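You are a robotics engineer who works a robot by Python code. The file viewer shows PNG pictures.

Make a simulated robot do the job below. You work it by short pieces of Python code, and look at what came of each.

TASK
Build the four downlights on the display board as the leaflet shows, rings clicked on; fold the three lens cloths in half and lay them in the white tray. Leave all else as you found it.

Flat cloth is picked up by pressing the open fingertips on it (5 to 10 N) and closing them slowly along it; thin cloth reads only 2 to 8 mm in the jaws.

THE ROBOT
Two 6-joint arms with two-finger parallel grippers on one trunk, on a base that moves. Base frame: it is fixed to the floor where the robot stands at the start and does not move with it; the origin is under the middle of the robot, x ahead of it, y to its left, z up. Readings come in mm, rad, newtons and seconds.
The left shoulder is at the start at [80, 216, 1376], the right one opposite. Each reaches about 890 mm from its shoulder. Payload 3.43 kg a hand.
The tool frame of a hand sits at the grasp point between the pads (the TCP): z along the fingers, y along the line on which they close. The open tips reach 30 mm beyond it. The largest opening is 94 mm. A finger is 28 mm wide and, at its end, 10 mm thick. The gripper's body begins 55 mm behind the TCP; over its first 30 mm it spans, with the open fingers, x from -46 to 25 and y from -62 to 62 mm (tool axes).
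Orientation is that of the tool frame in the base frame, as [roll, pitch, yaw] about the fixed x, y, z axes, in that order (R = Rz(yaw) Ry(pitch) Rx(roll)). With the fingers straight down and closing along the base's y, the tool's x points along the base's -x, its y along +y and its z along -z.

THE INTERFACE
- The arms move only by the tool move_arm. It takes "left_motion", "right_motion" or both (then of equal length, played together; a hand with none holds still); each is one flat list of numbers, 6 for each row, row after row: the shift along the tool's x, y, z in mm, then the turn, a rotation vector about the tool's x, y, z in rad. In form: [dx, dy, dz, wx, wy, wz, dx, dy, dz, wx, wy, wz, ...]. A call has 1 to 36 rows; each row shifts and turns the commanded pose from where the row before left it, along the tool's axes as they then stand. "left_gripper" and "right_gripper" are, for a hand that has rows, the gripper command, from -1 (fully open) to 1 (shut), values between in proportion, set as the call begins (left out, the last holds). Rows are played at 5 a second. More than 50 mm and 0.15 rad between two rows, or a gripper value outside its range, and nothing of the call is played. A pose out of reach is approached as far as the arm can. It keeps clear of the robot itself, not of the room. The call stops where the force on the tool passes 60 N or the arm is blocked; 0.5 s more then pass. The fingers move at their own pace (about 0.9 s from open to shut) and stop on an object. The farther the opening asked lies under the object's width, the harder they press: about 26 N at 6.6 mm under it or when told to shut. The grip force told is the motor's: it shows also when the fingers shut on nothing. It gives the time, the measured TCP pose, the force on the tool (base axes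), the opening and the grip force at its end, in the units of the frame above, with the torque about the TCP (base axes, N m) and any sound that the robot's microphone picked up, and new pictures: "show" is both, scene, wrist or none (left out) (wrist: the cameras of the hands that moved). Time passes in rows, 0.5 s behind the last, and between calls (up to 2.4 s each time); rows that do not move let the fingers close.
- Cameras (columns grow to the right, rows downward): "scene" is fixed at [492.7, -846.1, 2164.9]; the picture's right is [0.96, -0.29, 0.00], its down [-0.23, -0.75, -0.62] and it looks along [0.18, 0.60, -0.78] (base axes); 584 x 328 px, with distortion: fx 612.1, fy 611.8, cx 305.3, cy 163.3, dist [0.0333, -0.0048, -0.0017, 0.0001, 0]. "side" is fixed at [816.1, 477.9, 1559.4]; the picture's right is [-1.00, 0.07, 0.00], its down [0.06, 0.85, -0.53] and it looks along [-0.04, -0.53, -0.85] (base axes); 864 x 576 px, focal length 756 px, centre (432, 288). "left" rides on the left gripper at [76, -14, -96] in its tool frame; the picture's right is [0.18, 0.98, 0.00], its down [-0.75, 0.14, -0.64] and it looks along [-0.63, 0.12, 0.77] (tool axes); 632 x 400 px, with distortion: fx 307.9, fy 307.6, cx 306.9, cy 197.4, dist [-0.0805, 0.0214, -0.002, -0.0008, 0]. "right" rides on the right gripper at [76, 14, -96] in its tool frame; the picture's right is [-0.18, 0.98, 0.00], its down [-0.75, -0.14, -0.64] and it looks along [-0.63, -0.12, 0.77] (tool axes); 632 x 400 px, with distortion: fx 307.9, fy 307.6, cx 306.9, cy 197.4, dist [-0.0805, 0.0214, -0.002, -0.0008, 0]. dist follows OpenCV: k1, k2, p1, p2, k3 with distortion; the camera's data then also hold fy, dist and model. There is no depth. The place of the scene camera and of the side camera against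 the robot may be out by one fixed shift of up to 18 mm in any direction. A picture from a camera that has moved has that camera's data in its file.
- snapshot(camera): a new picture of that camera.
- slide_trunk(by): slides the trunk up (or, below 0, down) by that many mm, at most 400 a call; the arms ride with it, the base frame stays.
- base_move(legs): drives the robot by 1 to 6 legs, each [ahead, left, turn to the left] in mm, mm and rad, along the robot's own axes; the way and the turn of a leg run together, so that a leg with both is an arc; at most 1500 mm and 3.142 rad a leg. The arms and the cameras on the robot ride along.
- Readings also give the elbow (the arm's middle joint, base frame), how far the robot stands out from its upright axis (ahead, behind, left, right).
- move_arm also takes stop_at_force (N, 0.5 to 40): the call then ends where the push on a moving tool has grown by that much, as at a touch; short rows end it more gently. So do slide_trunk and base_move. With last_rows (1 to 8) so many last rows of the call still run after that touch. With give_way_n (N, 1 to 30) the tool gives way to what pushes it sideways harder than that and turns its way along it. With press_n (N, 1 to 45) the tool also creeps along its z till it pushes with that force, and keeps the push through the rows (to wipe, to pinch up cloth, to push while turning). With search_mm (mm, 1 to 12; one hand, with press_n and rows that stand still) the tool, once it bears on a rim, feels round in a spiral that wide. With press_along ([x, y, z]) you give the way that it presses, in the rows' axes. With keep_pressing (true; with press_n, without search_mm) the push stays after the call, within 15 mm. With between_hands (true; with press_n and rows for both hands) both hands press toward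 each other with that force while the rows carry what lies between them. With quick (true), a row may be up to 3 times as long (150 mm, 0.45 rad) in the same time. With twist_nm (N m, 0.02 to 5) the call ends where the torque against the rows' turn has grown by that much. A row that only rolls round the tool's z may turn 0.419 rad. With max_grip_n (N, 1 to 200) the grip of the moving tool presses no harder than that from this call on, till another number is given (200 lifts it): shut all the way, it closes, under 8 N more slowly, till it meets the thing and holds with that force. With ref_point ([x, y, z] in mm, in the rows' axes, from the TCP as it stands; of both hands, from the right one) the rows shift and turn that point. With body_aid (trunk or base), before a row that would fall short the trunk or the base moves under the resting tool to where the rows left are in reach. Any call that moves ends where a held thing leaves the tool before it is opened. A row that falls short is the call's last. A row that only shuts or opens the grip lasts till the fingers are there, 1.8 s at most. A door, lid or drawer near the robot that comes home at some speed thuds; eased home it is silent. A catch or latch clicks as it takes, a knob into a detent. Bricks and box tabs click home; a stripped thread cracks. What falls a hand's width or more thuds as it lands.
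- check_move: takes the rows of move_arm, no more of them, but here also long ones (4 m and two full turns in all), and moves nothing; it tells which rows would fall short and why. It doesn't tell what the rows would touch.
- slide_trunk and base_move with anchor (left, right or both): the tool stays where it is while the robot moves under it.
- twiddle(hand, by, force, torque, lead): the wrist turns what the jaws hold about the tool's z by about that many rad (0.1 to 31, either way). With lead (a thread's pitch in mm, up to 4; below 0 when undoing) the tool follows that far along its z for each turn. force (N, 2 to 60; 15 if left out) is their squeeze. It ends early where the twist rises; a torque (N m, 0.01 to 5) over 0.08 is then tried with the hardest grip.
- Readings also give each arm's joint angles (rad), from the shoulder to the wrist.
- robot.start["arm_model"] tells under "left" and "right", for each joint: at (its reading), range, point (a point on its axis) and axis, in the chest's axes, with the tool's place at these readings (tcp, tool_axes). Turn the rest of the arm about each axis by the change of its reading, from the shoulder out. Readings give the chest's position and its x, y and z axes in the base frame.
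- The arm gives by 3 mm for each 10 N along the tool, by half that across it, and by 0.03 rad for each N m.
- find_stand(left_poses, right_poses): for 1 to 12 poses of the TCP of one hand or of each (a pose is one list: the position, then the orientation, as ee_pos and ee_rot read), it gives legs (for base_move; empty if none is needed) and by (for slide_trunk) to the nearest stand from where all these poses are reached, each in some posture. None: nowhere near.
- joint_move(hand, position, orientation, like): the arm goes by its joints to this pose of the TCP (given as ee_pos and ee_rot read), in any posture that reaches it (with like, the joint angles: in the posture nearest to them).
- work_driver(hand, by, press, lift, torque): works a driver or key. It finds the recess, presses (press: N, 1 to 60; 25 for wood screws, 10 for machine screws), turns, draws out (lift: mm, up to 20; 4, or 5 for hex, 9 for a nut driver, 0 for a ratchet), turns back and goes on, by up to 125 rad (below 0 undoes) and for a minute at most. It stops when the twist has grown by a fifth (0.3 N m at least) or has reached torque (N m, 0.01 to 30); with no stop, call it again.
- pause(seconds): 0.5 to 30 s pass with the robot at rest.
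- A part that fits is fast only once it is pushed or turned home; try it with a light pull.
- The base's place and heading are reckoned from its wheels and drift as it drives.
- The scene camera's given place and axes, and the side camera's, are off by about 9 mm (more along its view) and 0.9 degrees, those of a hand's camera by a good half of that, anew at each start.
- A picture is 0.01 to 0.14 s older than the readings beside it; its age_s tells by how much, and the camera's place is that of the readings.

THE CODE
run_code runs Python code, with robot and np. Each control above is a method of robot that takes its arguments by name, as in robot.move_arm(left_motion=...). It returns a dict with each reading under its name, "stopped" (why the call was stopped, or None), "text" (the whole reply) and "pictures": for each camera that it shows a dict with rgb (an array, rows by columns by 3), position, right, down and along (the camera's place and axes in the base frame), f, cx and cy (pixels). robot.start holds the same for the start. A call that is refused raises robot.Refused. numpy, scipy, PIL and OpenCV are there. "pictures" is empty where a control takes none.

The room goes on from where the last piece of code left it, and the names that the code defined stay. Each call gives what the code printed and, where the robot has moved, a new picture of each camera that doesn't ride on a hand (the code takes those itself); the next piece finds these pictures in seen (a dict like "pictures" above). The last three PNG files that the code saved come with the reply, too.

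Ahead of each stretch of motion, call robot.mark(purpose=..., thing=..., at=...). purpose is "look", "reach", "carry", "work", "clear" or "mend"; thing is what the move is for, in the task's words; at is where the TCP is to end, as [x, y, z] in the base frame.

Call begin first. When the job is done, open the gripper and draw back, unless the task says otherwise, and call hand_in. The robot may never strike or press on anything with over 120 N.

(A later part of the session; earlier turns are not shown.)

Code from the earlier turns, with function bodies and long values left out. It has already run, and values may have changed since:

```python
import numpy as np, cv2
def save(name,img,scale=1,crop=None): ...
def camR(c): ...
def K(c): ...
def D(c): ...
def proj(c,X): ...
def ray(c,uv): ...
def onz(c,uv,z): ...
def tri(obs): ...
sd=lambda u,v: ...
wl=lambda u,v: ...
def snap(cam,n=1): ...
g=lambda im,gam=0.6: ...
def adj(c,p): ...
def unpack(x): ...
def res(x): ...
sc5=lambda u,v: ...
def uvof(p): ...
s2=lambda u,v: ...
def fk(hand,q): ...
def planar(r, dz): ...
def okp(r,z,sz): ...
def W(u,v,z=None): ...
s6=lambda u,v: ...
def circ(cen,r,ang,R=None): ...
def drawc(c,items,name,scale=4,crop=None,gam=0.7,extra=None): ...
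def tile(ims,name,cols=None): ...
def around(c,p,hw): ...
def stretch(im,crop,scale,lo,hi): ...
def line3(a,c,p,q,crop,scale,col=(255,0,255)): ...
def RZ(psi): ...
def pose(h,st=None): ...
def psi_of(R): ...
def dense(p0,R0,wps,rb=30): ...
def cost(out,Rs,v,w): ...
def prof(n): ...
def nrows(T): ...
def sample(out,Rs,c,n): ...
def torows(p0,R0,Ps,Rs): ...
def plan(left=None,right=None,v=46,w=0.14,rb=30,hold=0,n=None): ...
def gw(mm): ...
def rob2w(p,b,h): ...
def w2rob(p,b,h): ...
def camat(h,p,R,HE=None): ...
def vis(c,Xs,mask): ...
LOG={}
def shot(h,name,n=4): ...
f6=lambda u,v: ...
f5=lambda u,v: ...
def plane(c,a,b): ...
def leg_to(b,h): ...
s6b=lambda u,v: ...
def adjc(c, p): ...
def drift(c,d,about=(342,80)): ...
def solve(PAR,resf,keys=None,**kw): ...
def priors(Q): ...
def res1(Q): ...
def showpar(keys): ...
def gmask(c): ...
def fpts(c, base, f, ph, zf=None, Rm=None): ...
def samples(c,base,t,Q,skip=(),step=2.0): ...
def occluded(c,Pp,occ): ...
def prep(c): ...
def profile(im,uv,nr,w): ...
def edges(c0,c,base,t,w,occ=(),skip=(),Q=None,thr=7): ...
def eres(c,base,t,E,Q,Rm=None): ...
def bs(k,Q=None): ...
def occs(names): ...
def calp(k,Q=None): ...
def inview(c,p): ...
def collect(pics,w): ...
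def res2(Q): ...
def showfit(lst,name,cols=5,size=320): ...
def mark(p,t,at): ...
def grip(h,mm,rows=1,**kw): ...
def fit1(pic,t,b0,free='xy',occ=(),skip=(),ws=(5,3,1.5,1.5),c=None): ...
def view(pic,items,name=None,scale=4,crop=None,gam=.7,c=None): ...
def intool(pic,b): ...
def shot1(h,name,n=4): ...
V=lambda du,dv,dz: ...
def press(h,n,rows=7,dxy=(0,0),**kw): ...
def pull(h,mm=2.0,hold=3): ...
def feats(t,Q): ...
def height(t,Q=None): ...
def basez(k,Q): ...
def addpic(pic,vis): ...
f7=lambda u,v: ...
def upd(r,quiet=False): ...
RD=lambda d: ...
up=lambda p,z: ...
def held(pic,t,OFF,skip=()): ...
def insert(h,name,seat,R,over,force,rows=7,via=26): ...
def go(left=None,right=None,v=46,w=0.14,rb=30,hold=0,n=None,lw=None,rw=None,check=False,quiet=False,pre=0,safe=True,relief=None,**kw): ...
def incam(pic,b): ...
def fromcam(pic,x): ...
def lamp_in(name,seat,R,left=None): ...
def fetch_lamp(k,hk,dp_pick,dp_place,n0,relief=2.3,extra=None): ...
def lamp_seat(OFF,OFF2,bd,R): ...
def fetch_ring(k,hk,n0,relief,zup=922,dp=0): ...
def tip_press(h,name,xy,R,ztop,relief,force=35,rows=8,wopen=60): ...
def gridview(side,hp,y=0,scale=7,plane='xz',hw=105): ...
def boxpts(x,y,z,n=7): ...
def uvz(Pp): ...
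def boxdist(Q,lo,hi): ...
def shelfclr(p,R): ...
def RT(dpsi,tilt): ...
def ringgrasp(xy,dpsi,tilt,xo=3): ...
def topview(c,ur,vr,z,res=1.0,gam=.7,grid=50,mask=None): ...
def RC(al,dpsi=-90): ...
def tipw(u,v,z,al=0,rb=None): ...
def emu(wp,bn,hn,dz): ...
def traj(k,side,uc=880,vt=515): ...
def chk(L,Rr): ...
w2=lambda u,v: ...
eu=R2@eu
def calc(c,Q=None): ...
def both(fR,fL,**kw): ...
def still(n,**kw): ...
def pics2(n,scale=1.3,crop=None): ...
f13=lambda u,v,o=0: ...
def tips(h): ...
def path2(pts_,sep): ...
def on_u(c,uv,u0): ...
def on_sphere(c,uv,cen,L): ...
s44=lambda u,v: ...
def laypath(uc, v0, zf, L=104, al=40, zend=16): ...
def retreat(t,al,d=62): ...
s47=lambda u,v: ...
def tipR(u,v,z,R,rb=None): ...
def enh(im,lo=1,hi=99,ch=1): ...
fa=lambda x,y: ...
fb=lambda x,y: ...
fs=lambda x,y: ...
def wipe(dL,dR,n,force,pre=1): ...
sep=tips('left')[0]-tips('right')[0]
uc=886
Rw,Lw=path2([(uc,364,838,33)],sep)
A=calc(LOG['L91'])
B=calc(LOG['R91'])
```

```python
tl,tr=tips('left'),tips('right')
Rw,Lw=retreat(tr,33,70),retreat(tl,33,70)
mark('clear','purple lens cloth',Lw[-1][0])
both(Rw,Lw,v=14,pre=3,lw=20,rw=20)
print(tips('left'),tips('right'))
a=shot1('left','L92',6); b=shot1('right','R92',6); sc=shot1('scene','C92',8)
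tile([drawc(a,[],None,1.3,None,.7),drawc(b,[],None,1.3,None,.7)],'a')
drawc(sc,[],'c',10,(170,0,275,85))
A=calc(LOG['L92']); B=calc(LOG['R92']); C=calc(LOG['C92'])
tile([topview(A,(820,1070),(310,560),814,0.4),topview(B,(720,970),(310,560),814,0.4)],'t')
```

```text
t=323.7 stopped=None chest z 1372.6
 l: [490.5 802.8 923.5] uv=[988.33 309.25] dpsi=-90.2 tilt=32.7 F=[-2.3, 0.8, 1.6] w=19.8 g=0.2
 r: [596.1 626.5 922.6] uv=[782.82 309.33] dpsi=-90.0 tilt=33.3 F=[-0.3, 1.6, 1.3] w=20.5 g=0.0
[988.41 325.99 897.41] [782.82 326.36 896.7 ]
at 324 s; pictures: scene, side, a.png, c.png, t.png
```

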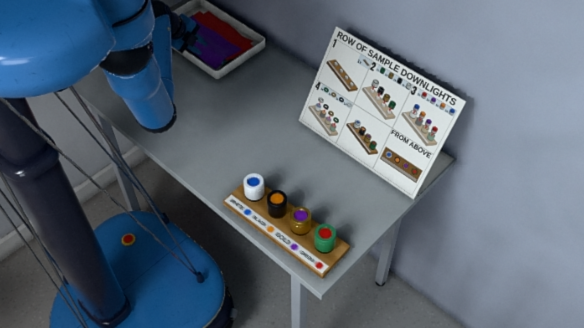

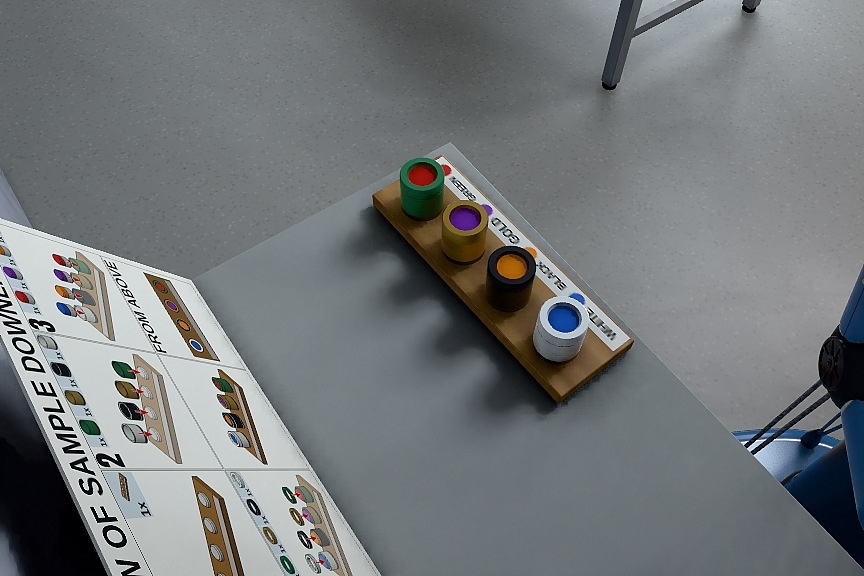

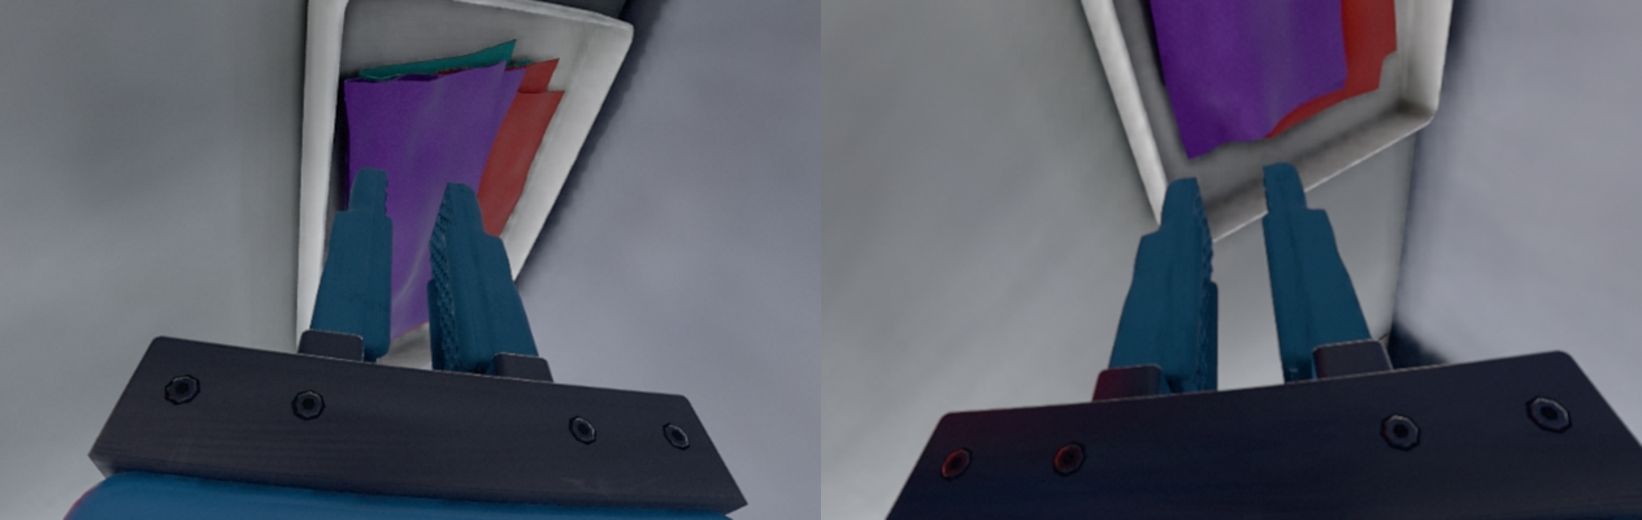

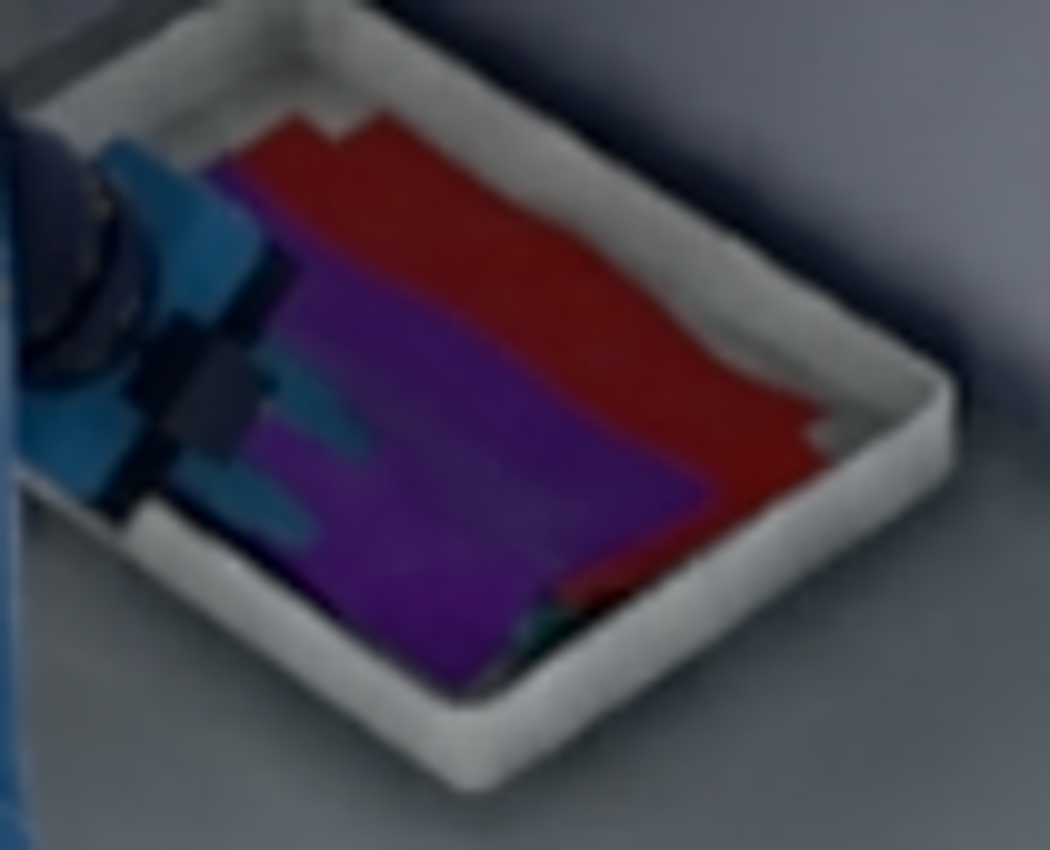

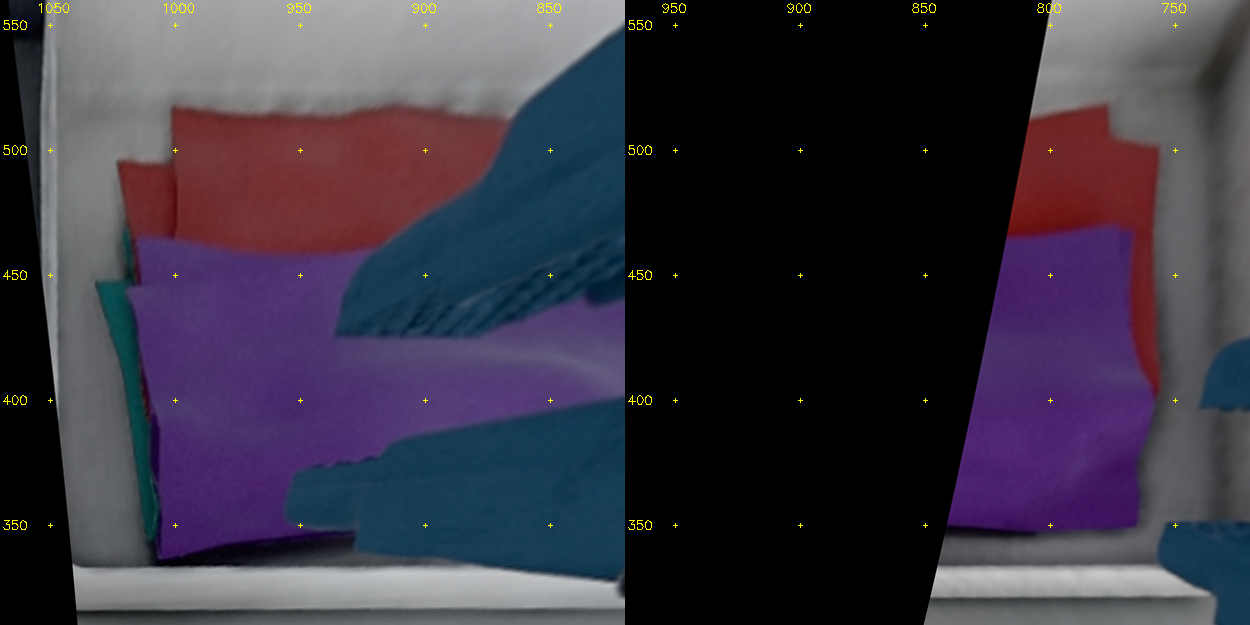

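```python
A=calc(LOG['L92']); C=calc(LOG['C92']); A70=calc(LOG['L70']); A88=calc(LOG['L88']); A89=calc(LOG['L89'])
for nm,o in(('lower',[(A,f13(559,58)),(A70,f13(489,55)),(A88,f13(285,17)),(A89,f13(538,78))]),('upper',[(A,f13(564,90)),(A70,f13(498,91)),(A88,f13(314,59)),(A89,f13(543,114))])):
    X,e=tri(o); print(nm,uvof(X),X[2],np.round(e,1))
for al in(33,36,40):
    print(al); go(left=[tipw(986,470,880,al,40),tipw(985,521,835,al),tipw(985,521,807,al),tipw(1008,519,807,al)],check=True)
tile([topview(A88,(950,1070),(440,570),805,0.2),topview(A70,(950,1070),(440,570),805,0.2)],'t')
```

```text
lower [1020.97  510.9 ] 803.3630141883237 [0.3 0.4 0.1 0.1]
upper [998.72 530.48] 804.7799779263701 [0.4 0.1 0.3 0.5]
33
{'left_motion': 8} every row is in reach
36
{'left_motion': 8} every row is in reach
40
{'left_motion': 8} every row is in reach
at 324 s; pictures: scene, side, t.png
```

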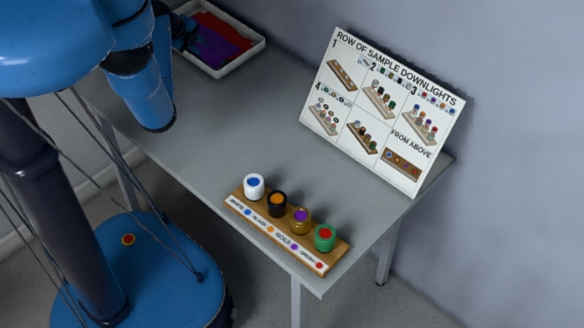

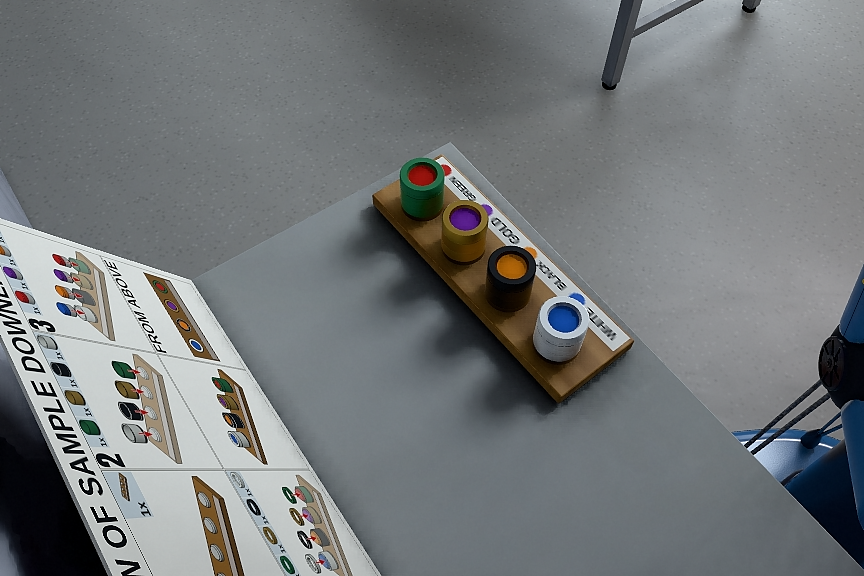

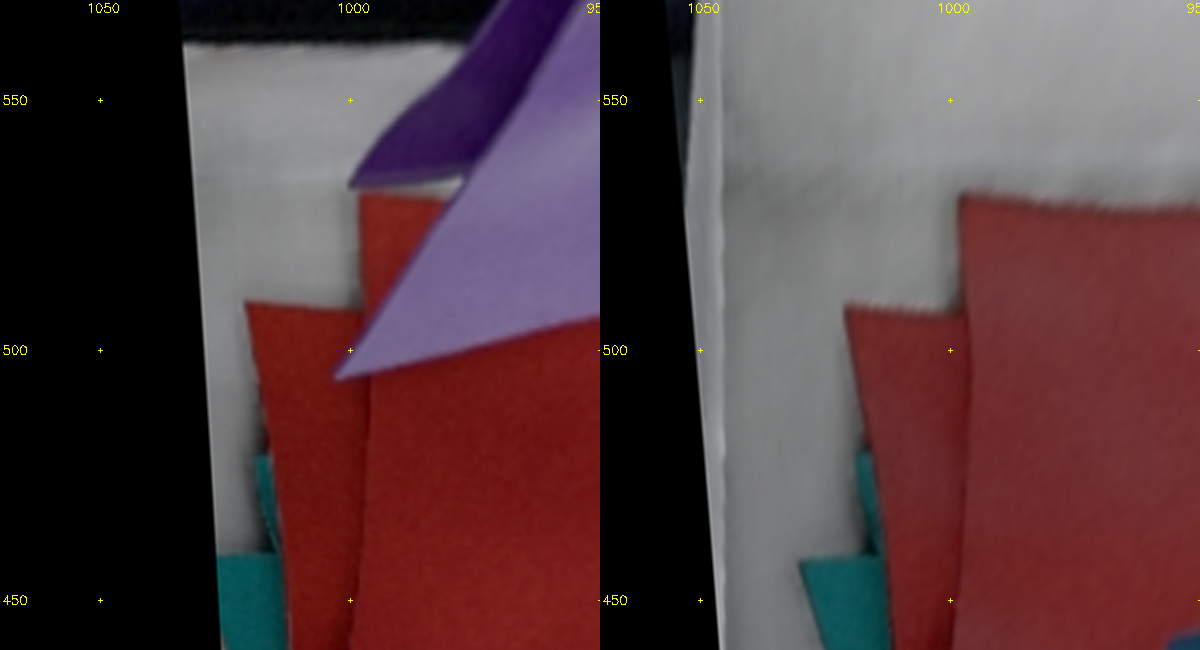

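```python
mark('mend','red lens cloth',tipw(1006,521,809,36)[0])
go(left=[tipw(986,480,872,36,40),tipw(984.5,522,830,36,10),tipw(984.5,522.5,814,36)],v=26,lw=0)
p,R_=pose('left'); dn=[float(x) for x in R_.T@[0,0,-1.]]
print(tips('left'))
r=upd(robot.move_arm(left_motion=[0.]*6*6,press_n=5,press_along=dn))
print(tips('left'))
a=shot1('left','L93',6); drawc(a,[],'a',2.2,None,.7)
A=calc(LOG['L93']); tile([topview(A,(920,1070),(420,570),805,0.2)],'t')
```

```text
t=326.2 stopped=None chest z 1372.6
 l: [659.7 900.7 838.9] uv=[985.45 504.71] dpsi=-89.8 tilt=36.0 F=[-0.4, 0.4, 1.5] w=0.0 g=19.9
 r: [596.3 626.7 922.6] uv=[782.89 309.6 ] dpsi=-90.0 tilt=33.3 F=[-0.2, 1.7, 1.3] w=20.5 g=0.0
[985.47 522.94 813.83]
t=327.7 stopped=None chest z 1372.7
 l: [659.3 900.9 835.4] uv=[985.83 504.47] dpsi=-89.8 tilt=36.3 F=[-1.0, 0.2, 5.5] w=0.0 g=20.5
 r: [595.8 626.1 922.9] uv=[782.63 308.87] dpsi=-90.0 tilt=33.3 F=[-0.2, 1.5, 1.4] w=20.5 g=0.0
[985.9  522.82 810.42]
at 328 s; pictures: scene, side, a.png, t.png
```

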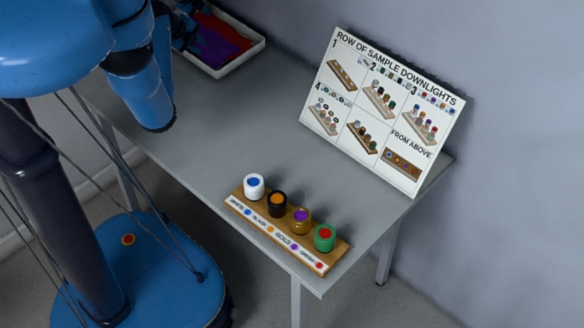

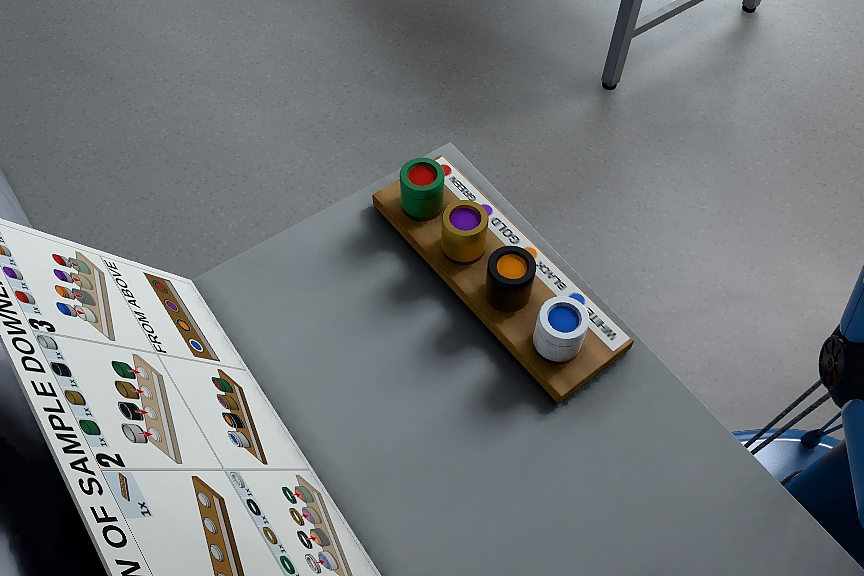

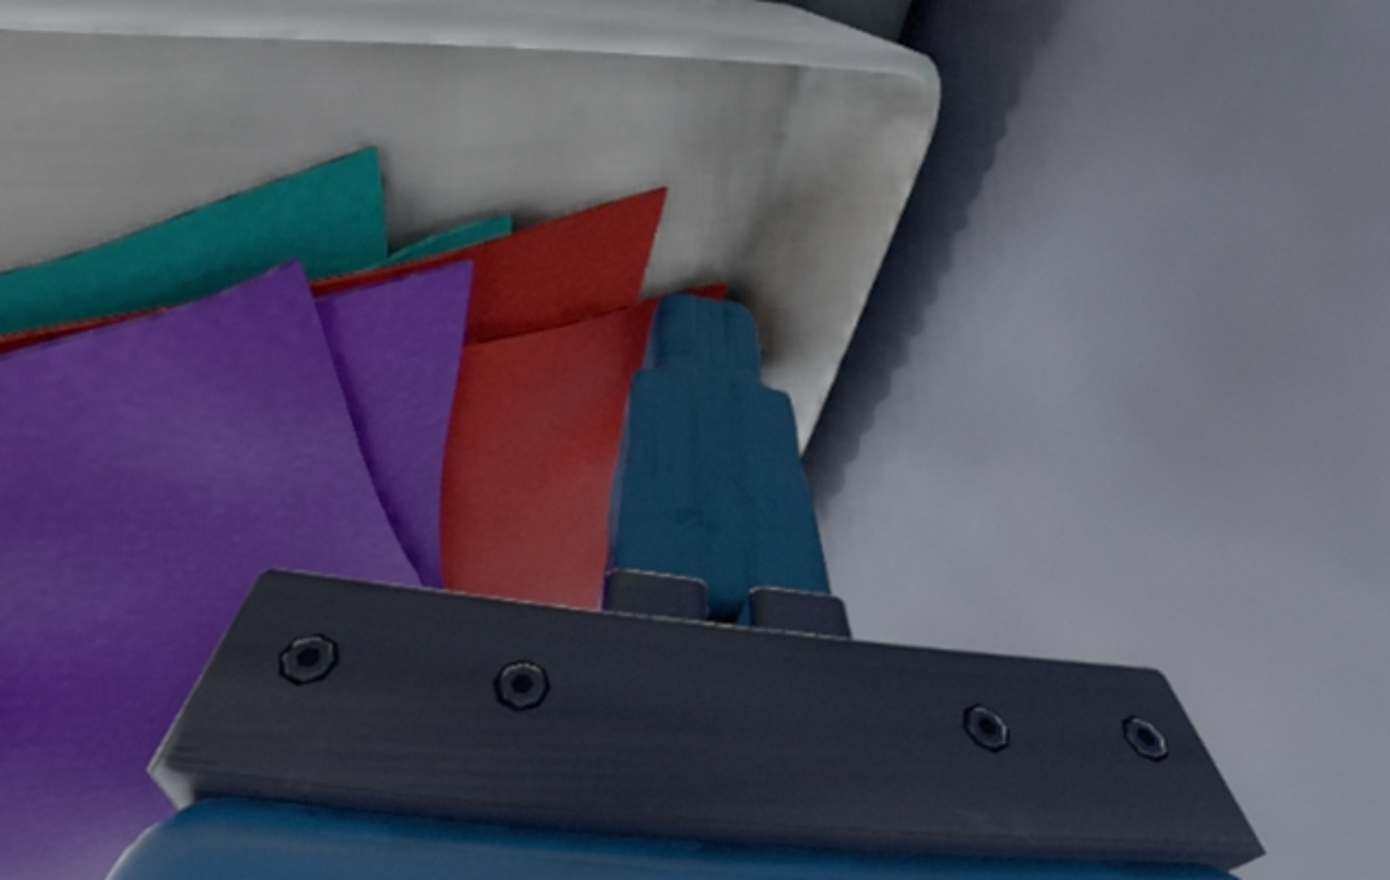

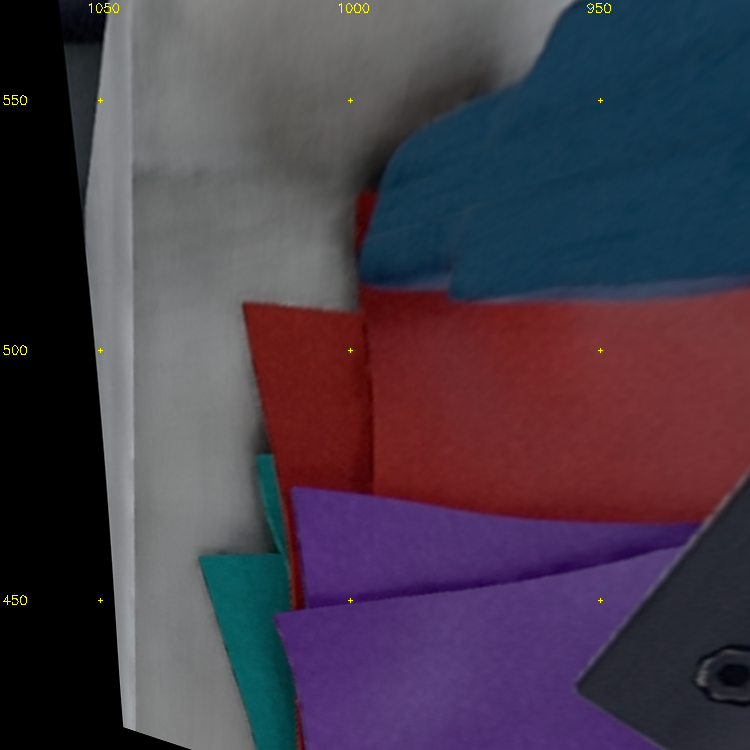

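```python
p,R_=pose('left'); d=R_.T@np.r_[13*eu/4,0]
r=upd(robot.move_arm(left_motion=([float(x) for x in d]+[0.]*3)*4,press_n=5,press_along=dn))
print(tips('left'))
a=shot1('left','L94',6); b=shot1('right','R94',6)
A=calc(LOG['L94']); B=calc(LOG['R94']); tile([topview(A,(920,1070),(400,570),805,0.25),topview(B,(720,870),(320,570),808,0.36),topview(calc(LOG['R92']),(720,870),(320,570),808,0.36)],'t')
```

```text
t=328.9 stopped=None chest z 1372.7
 l: [653.5 911.2 835.4] uv=[997.64 504.78] dpsi=-89.9 tilt=36.3 F=[-0.3, -2.9, 5.7] w=0.0 g=20.8
 r: [595.7 625.6 923.2] uv=[782.26 308.52] dpsi=-90.0 tilt=33.3 F=[-0.3, 1.4, 1.2] w=20.5 g=0.0
[997.63 523.13 810.42]
at 329 s; pictures: scene, side, t.png
```

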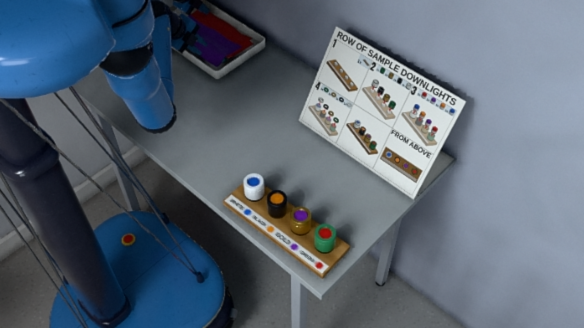

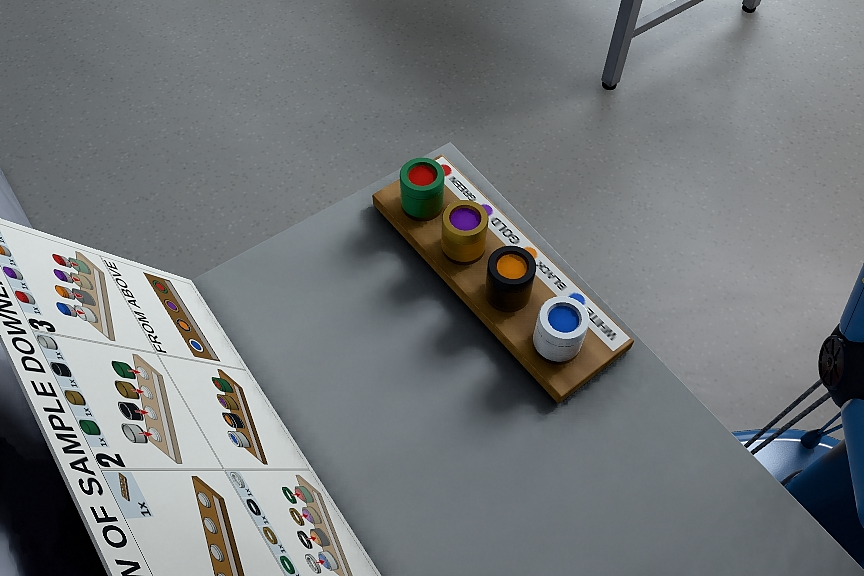

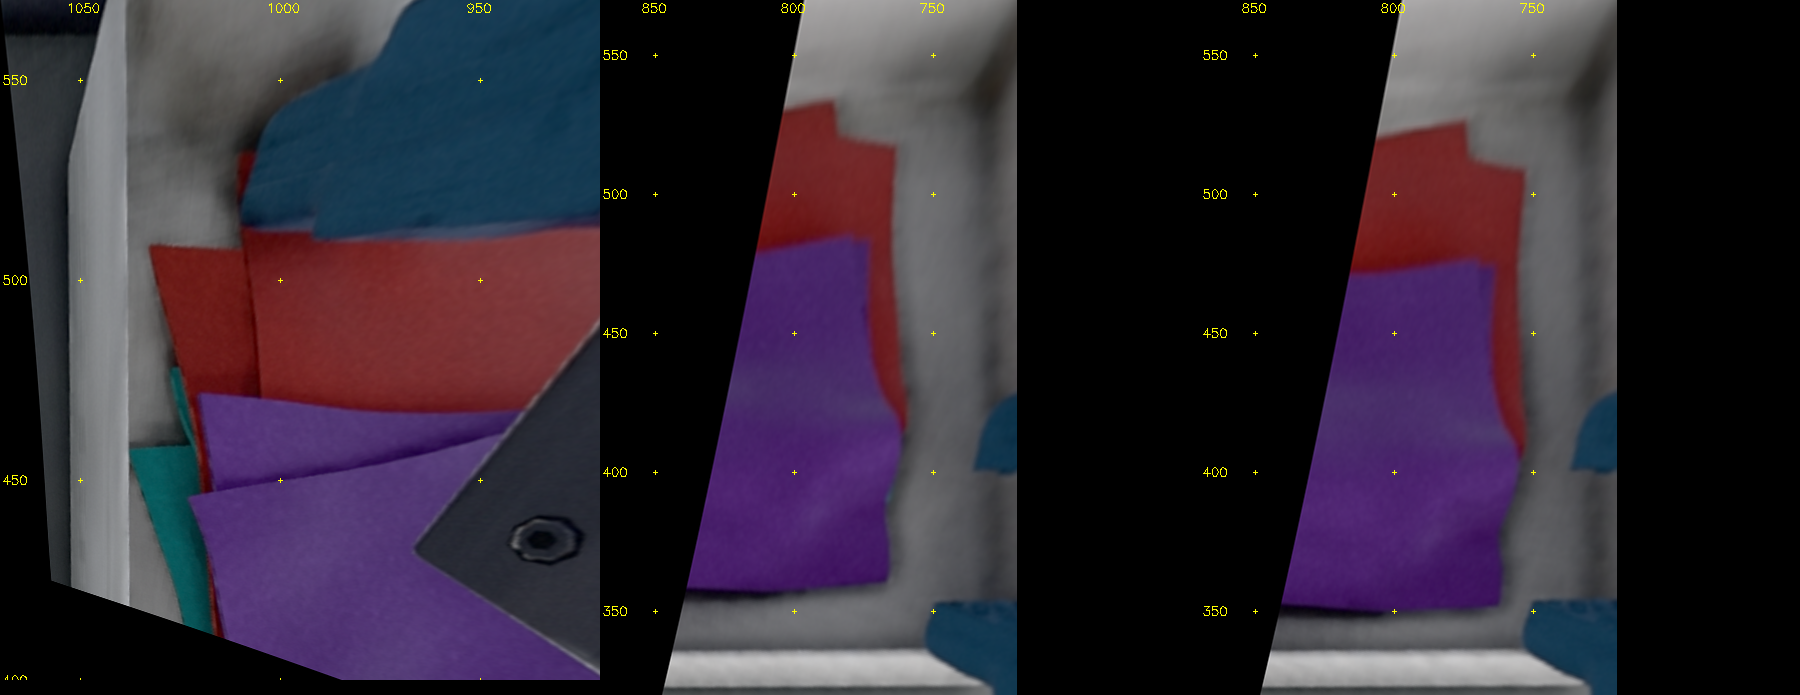

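```python
mark('clear','red lens cloth',tipw(950,260,930,20)[0])
go(left=[tipw(996,516,842,36,14),tipw(985,410,895,33)],v=26,relief={'left':2},pre=1)
print(tips('left'))
a=shot1('left','L95',6); b=shot1('right','R95',6); sc=shot1('scene','C95',8)
tile([drawc(a,[],None,1.3,None,.7),drawc(b,[],None,1.3,None,.7)],'a')
A=calc(LOG['L95']); B=calc(LOG['R95'])
tile([topview(A,(820,1070),(310,560),808,0.4),topview(B,(720,970),(310,560),808,0.4)],'t')
```

```text
t=331.1 stopped=None chest z 1372.6
 l: [563.1 842.9 920.7] uv=[985.46 392.14] dpsi=-89.6 tilt=32.9 F=[-0.2, -1.5, 3.0] w=0.0 g=20.3
 r: [596.  626.3 922.8] uv=[782.7  309.14] dpsi=-90.0 tilt=33.3 F=[-0.1, 0.8, 1.3] w=20.5 g=0.1
[985.7  408.98 894.68]
at 331 s; pictures: scene, side, a.png, t.png
```

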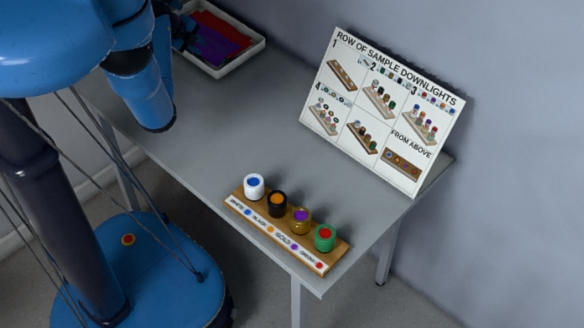

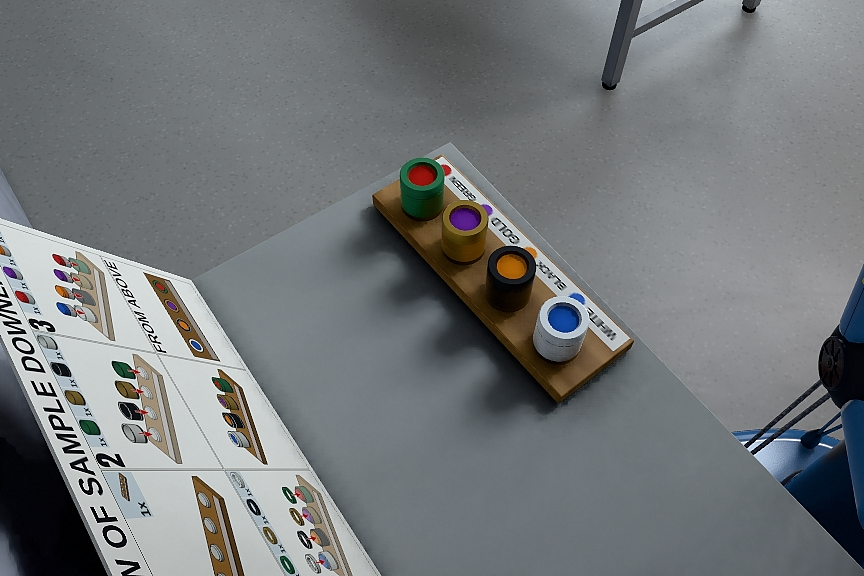

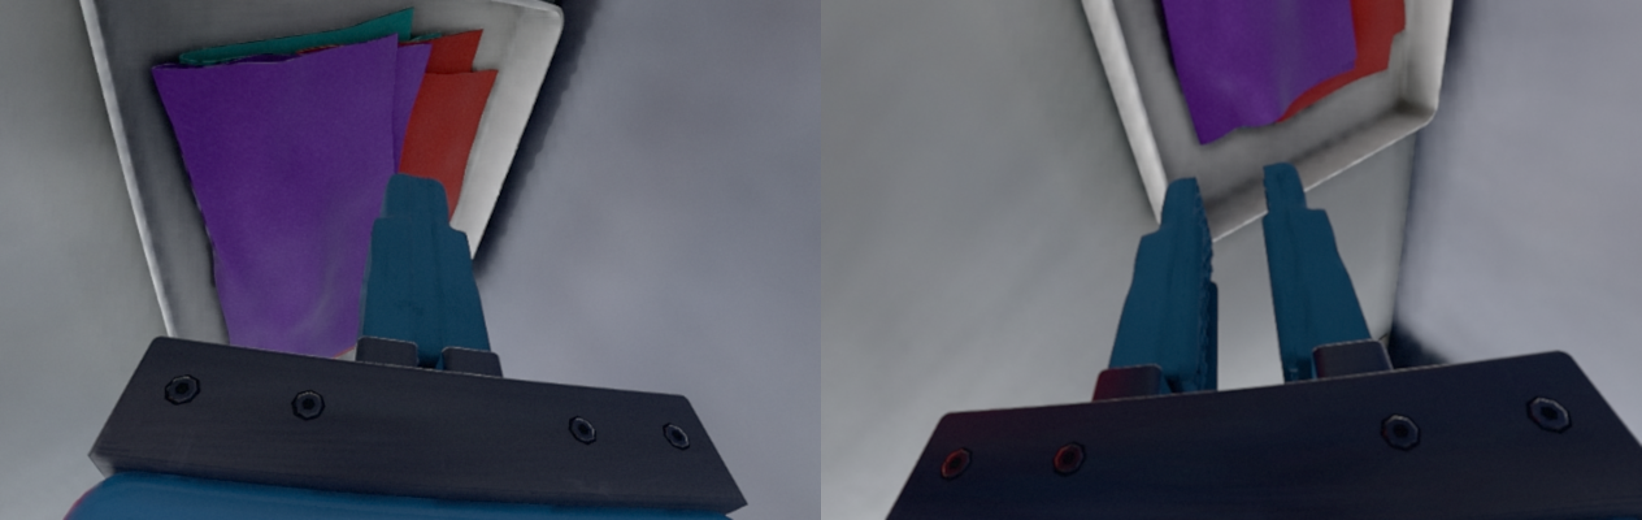

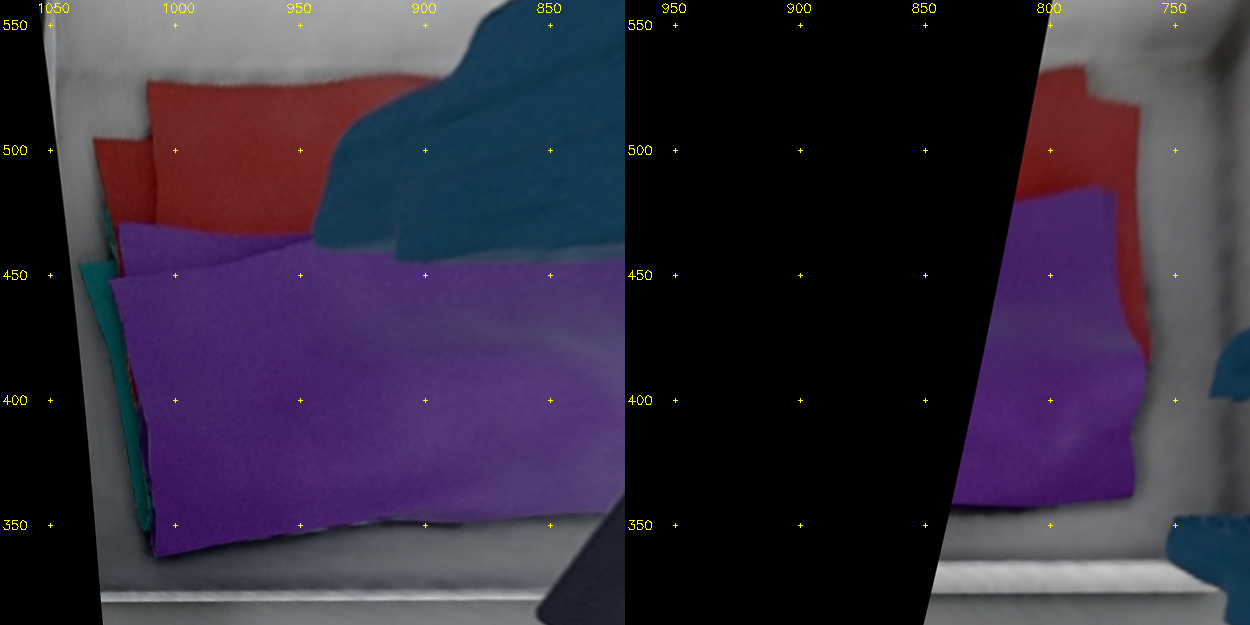

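```python
Rw=[tipw(715,245,925,15)]; Lw=[tipw(925,245,925,15)]
print(shelfclr(*Lw[0]))
mark('clear','white tray',Lw[0][0])
both(Rw,Lw,v=34,lw=94,rw=94)
s=shot1('side','S96',6); sc=shot1('scene','C96',8); a=shot1('left','L96'); b=shot1('right','R96')
drawc(sc,[],'c',2.6,None)
drawc(s,[],'s',3,(350,130,660,420))
tile([drawc(a,[],None,1.3,None,.7),drawc(b,[],None,1.3,None,.7)],'a')
```

```text
126.87214932048654
t=332.9 stopped=None chest z 1372.6
 l: [460.5 711.8 955.5] uv=[925.65 236.78] dpsi=-90.2 tilt=15.0 F=[-1.2, 0.0, 0.8] w=94.1 g=0.1
 r: [568.1 531.7 955.8] uv=[715.86 236.62] dpsi=-90.1 tilt=14.8 F=[0.0, 0.4, 0.5] w=93.4 g=0.1
at 333 s; pictures: scene, side, c.png, s.png, a.png
```

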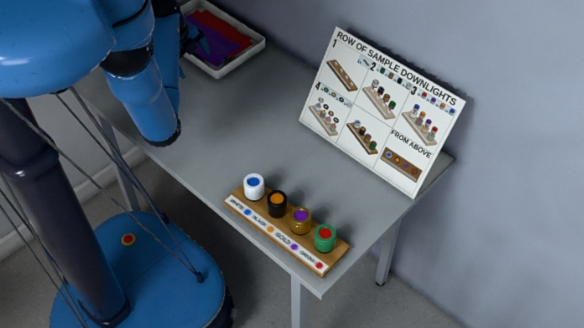

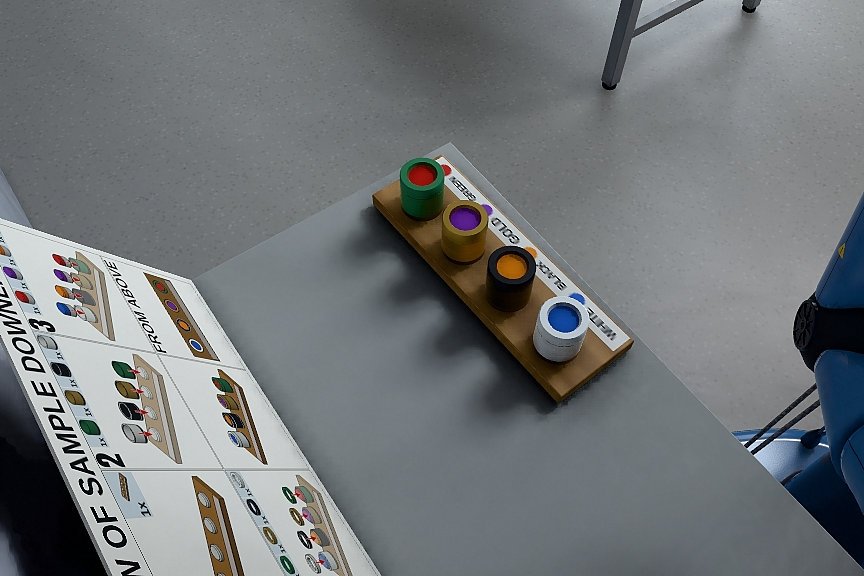

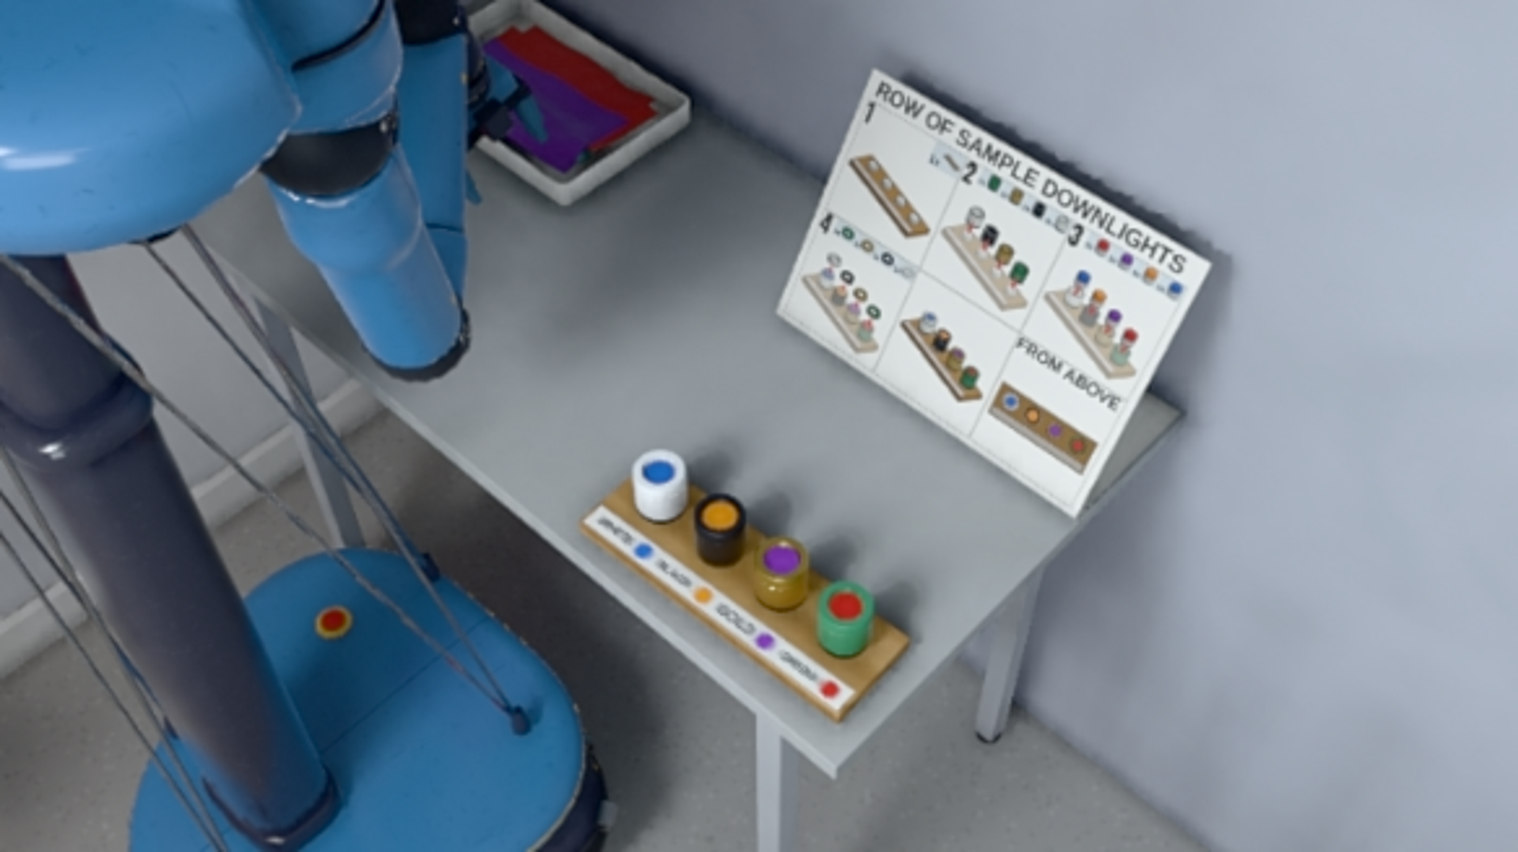

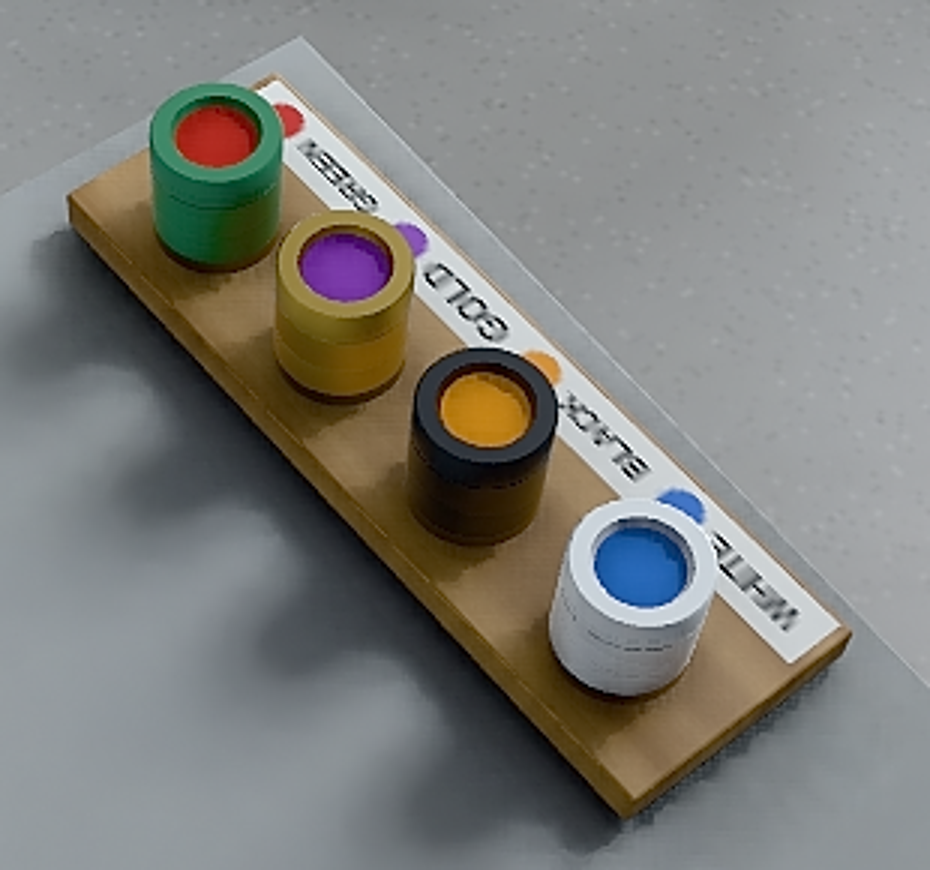

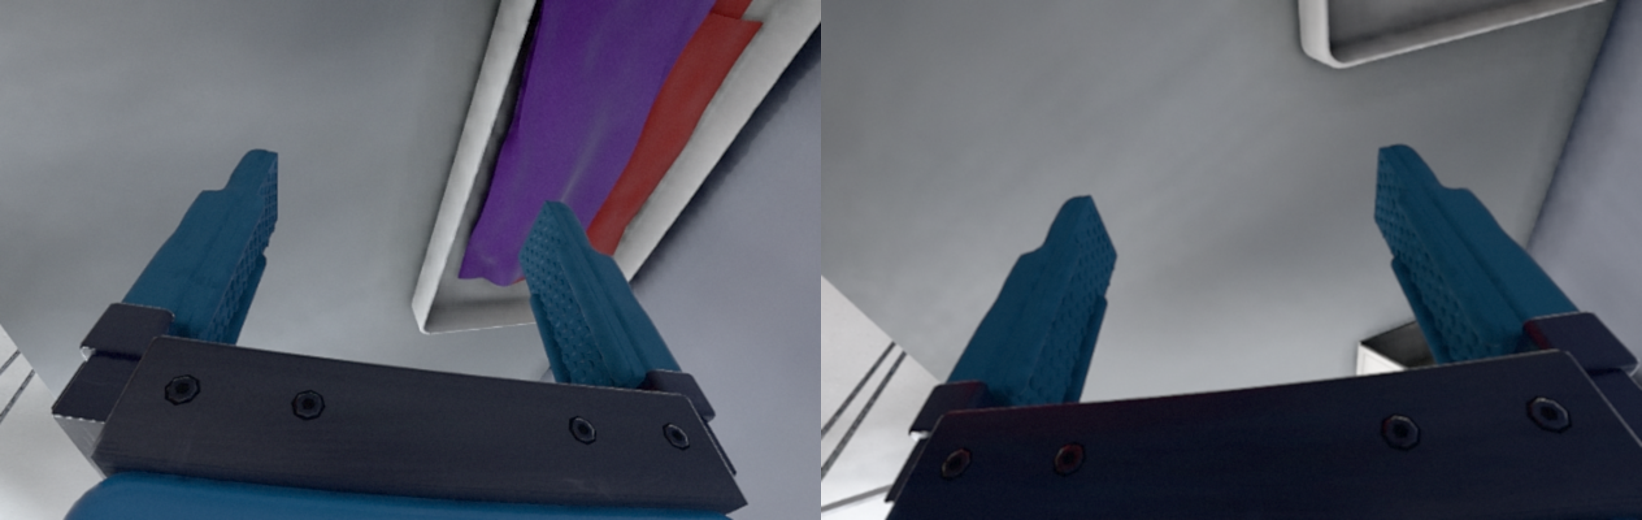

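```python
s0=robot.start['pictures']['scene']['rgb'].astype(float); s1=LOG['C96']['rgb'].astype(float)
ims=[cv2.resize(g(x,.7).clip(0,255).astype(np.uint8)[:, 140:480],None,fx=2.2,fy=2.2,interpolation=cv2.INTER_CUBIC) for x in(s0,s1)]
tile(ims,'d')
```

```text
at 333 s; pictures: d.png
```

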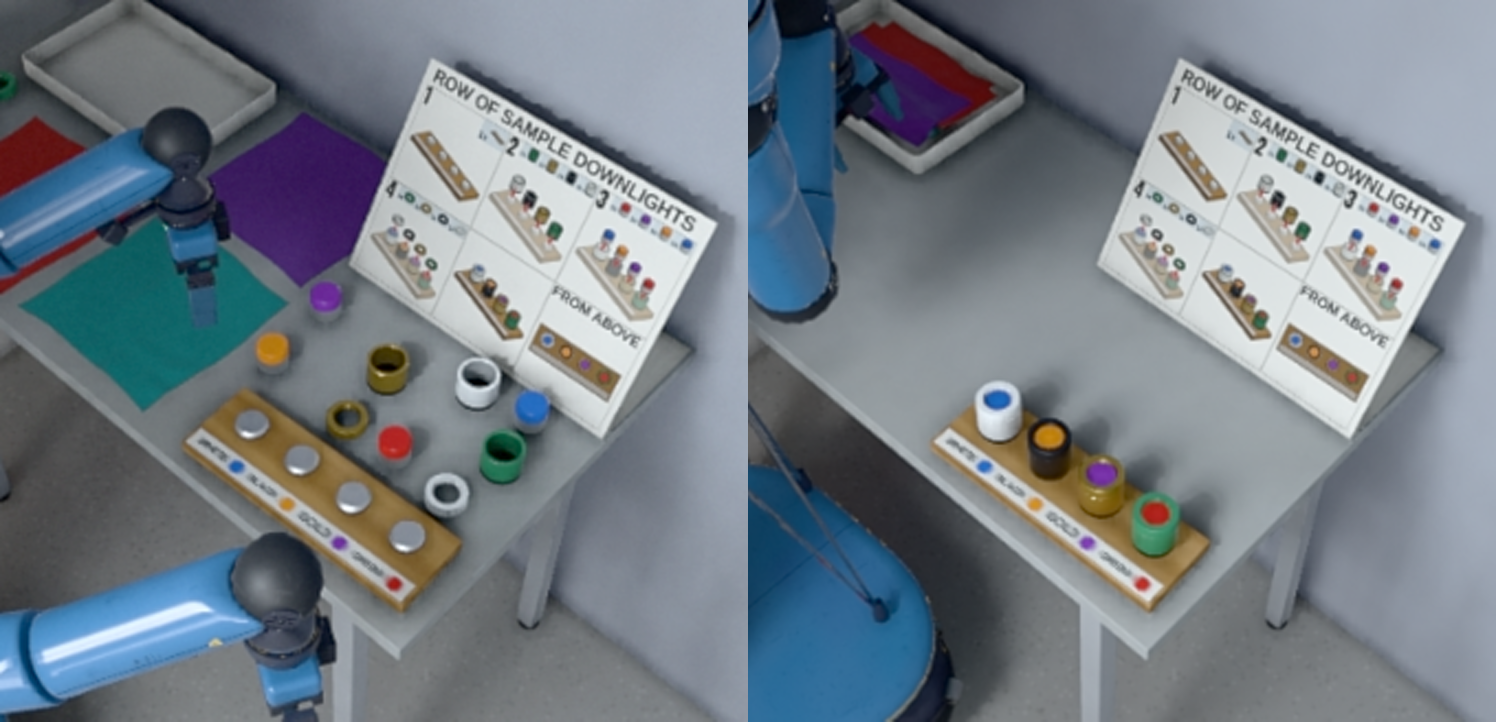

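Request:
hand_in()

```text
Handed in.
```

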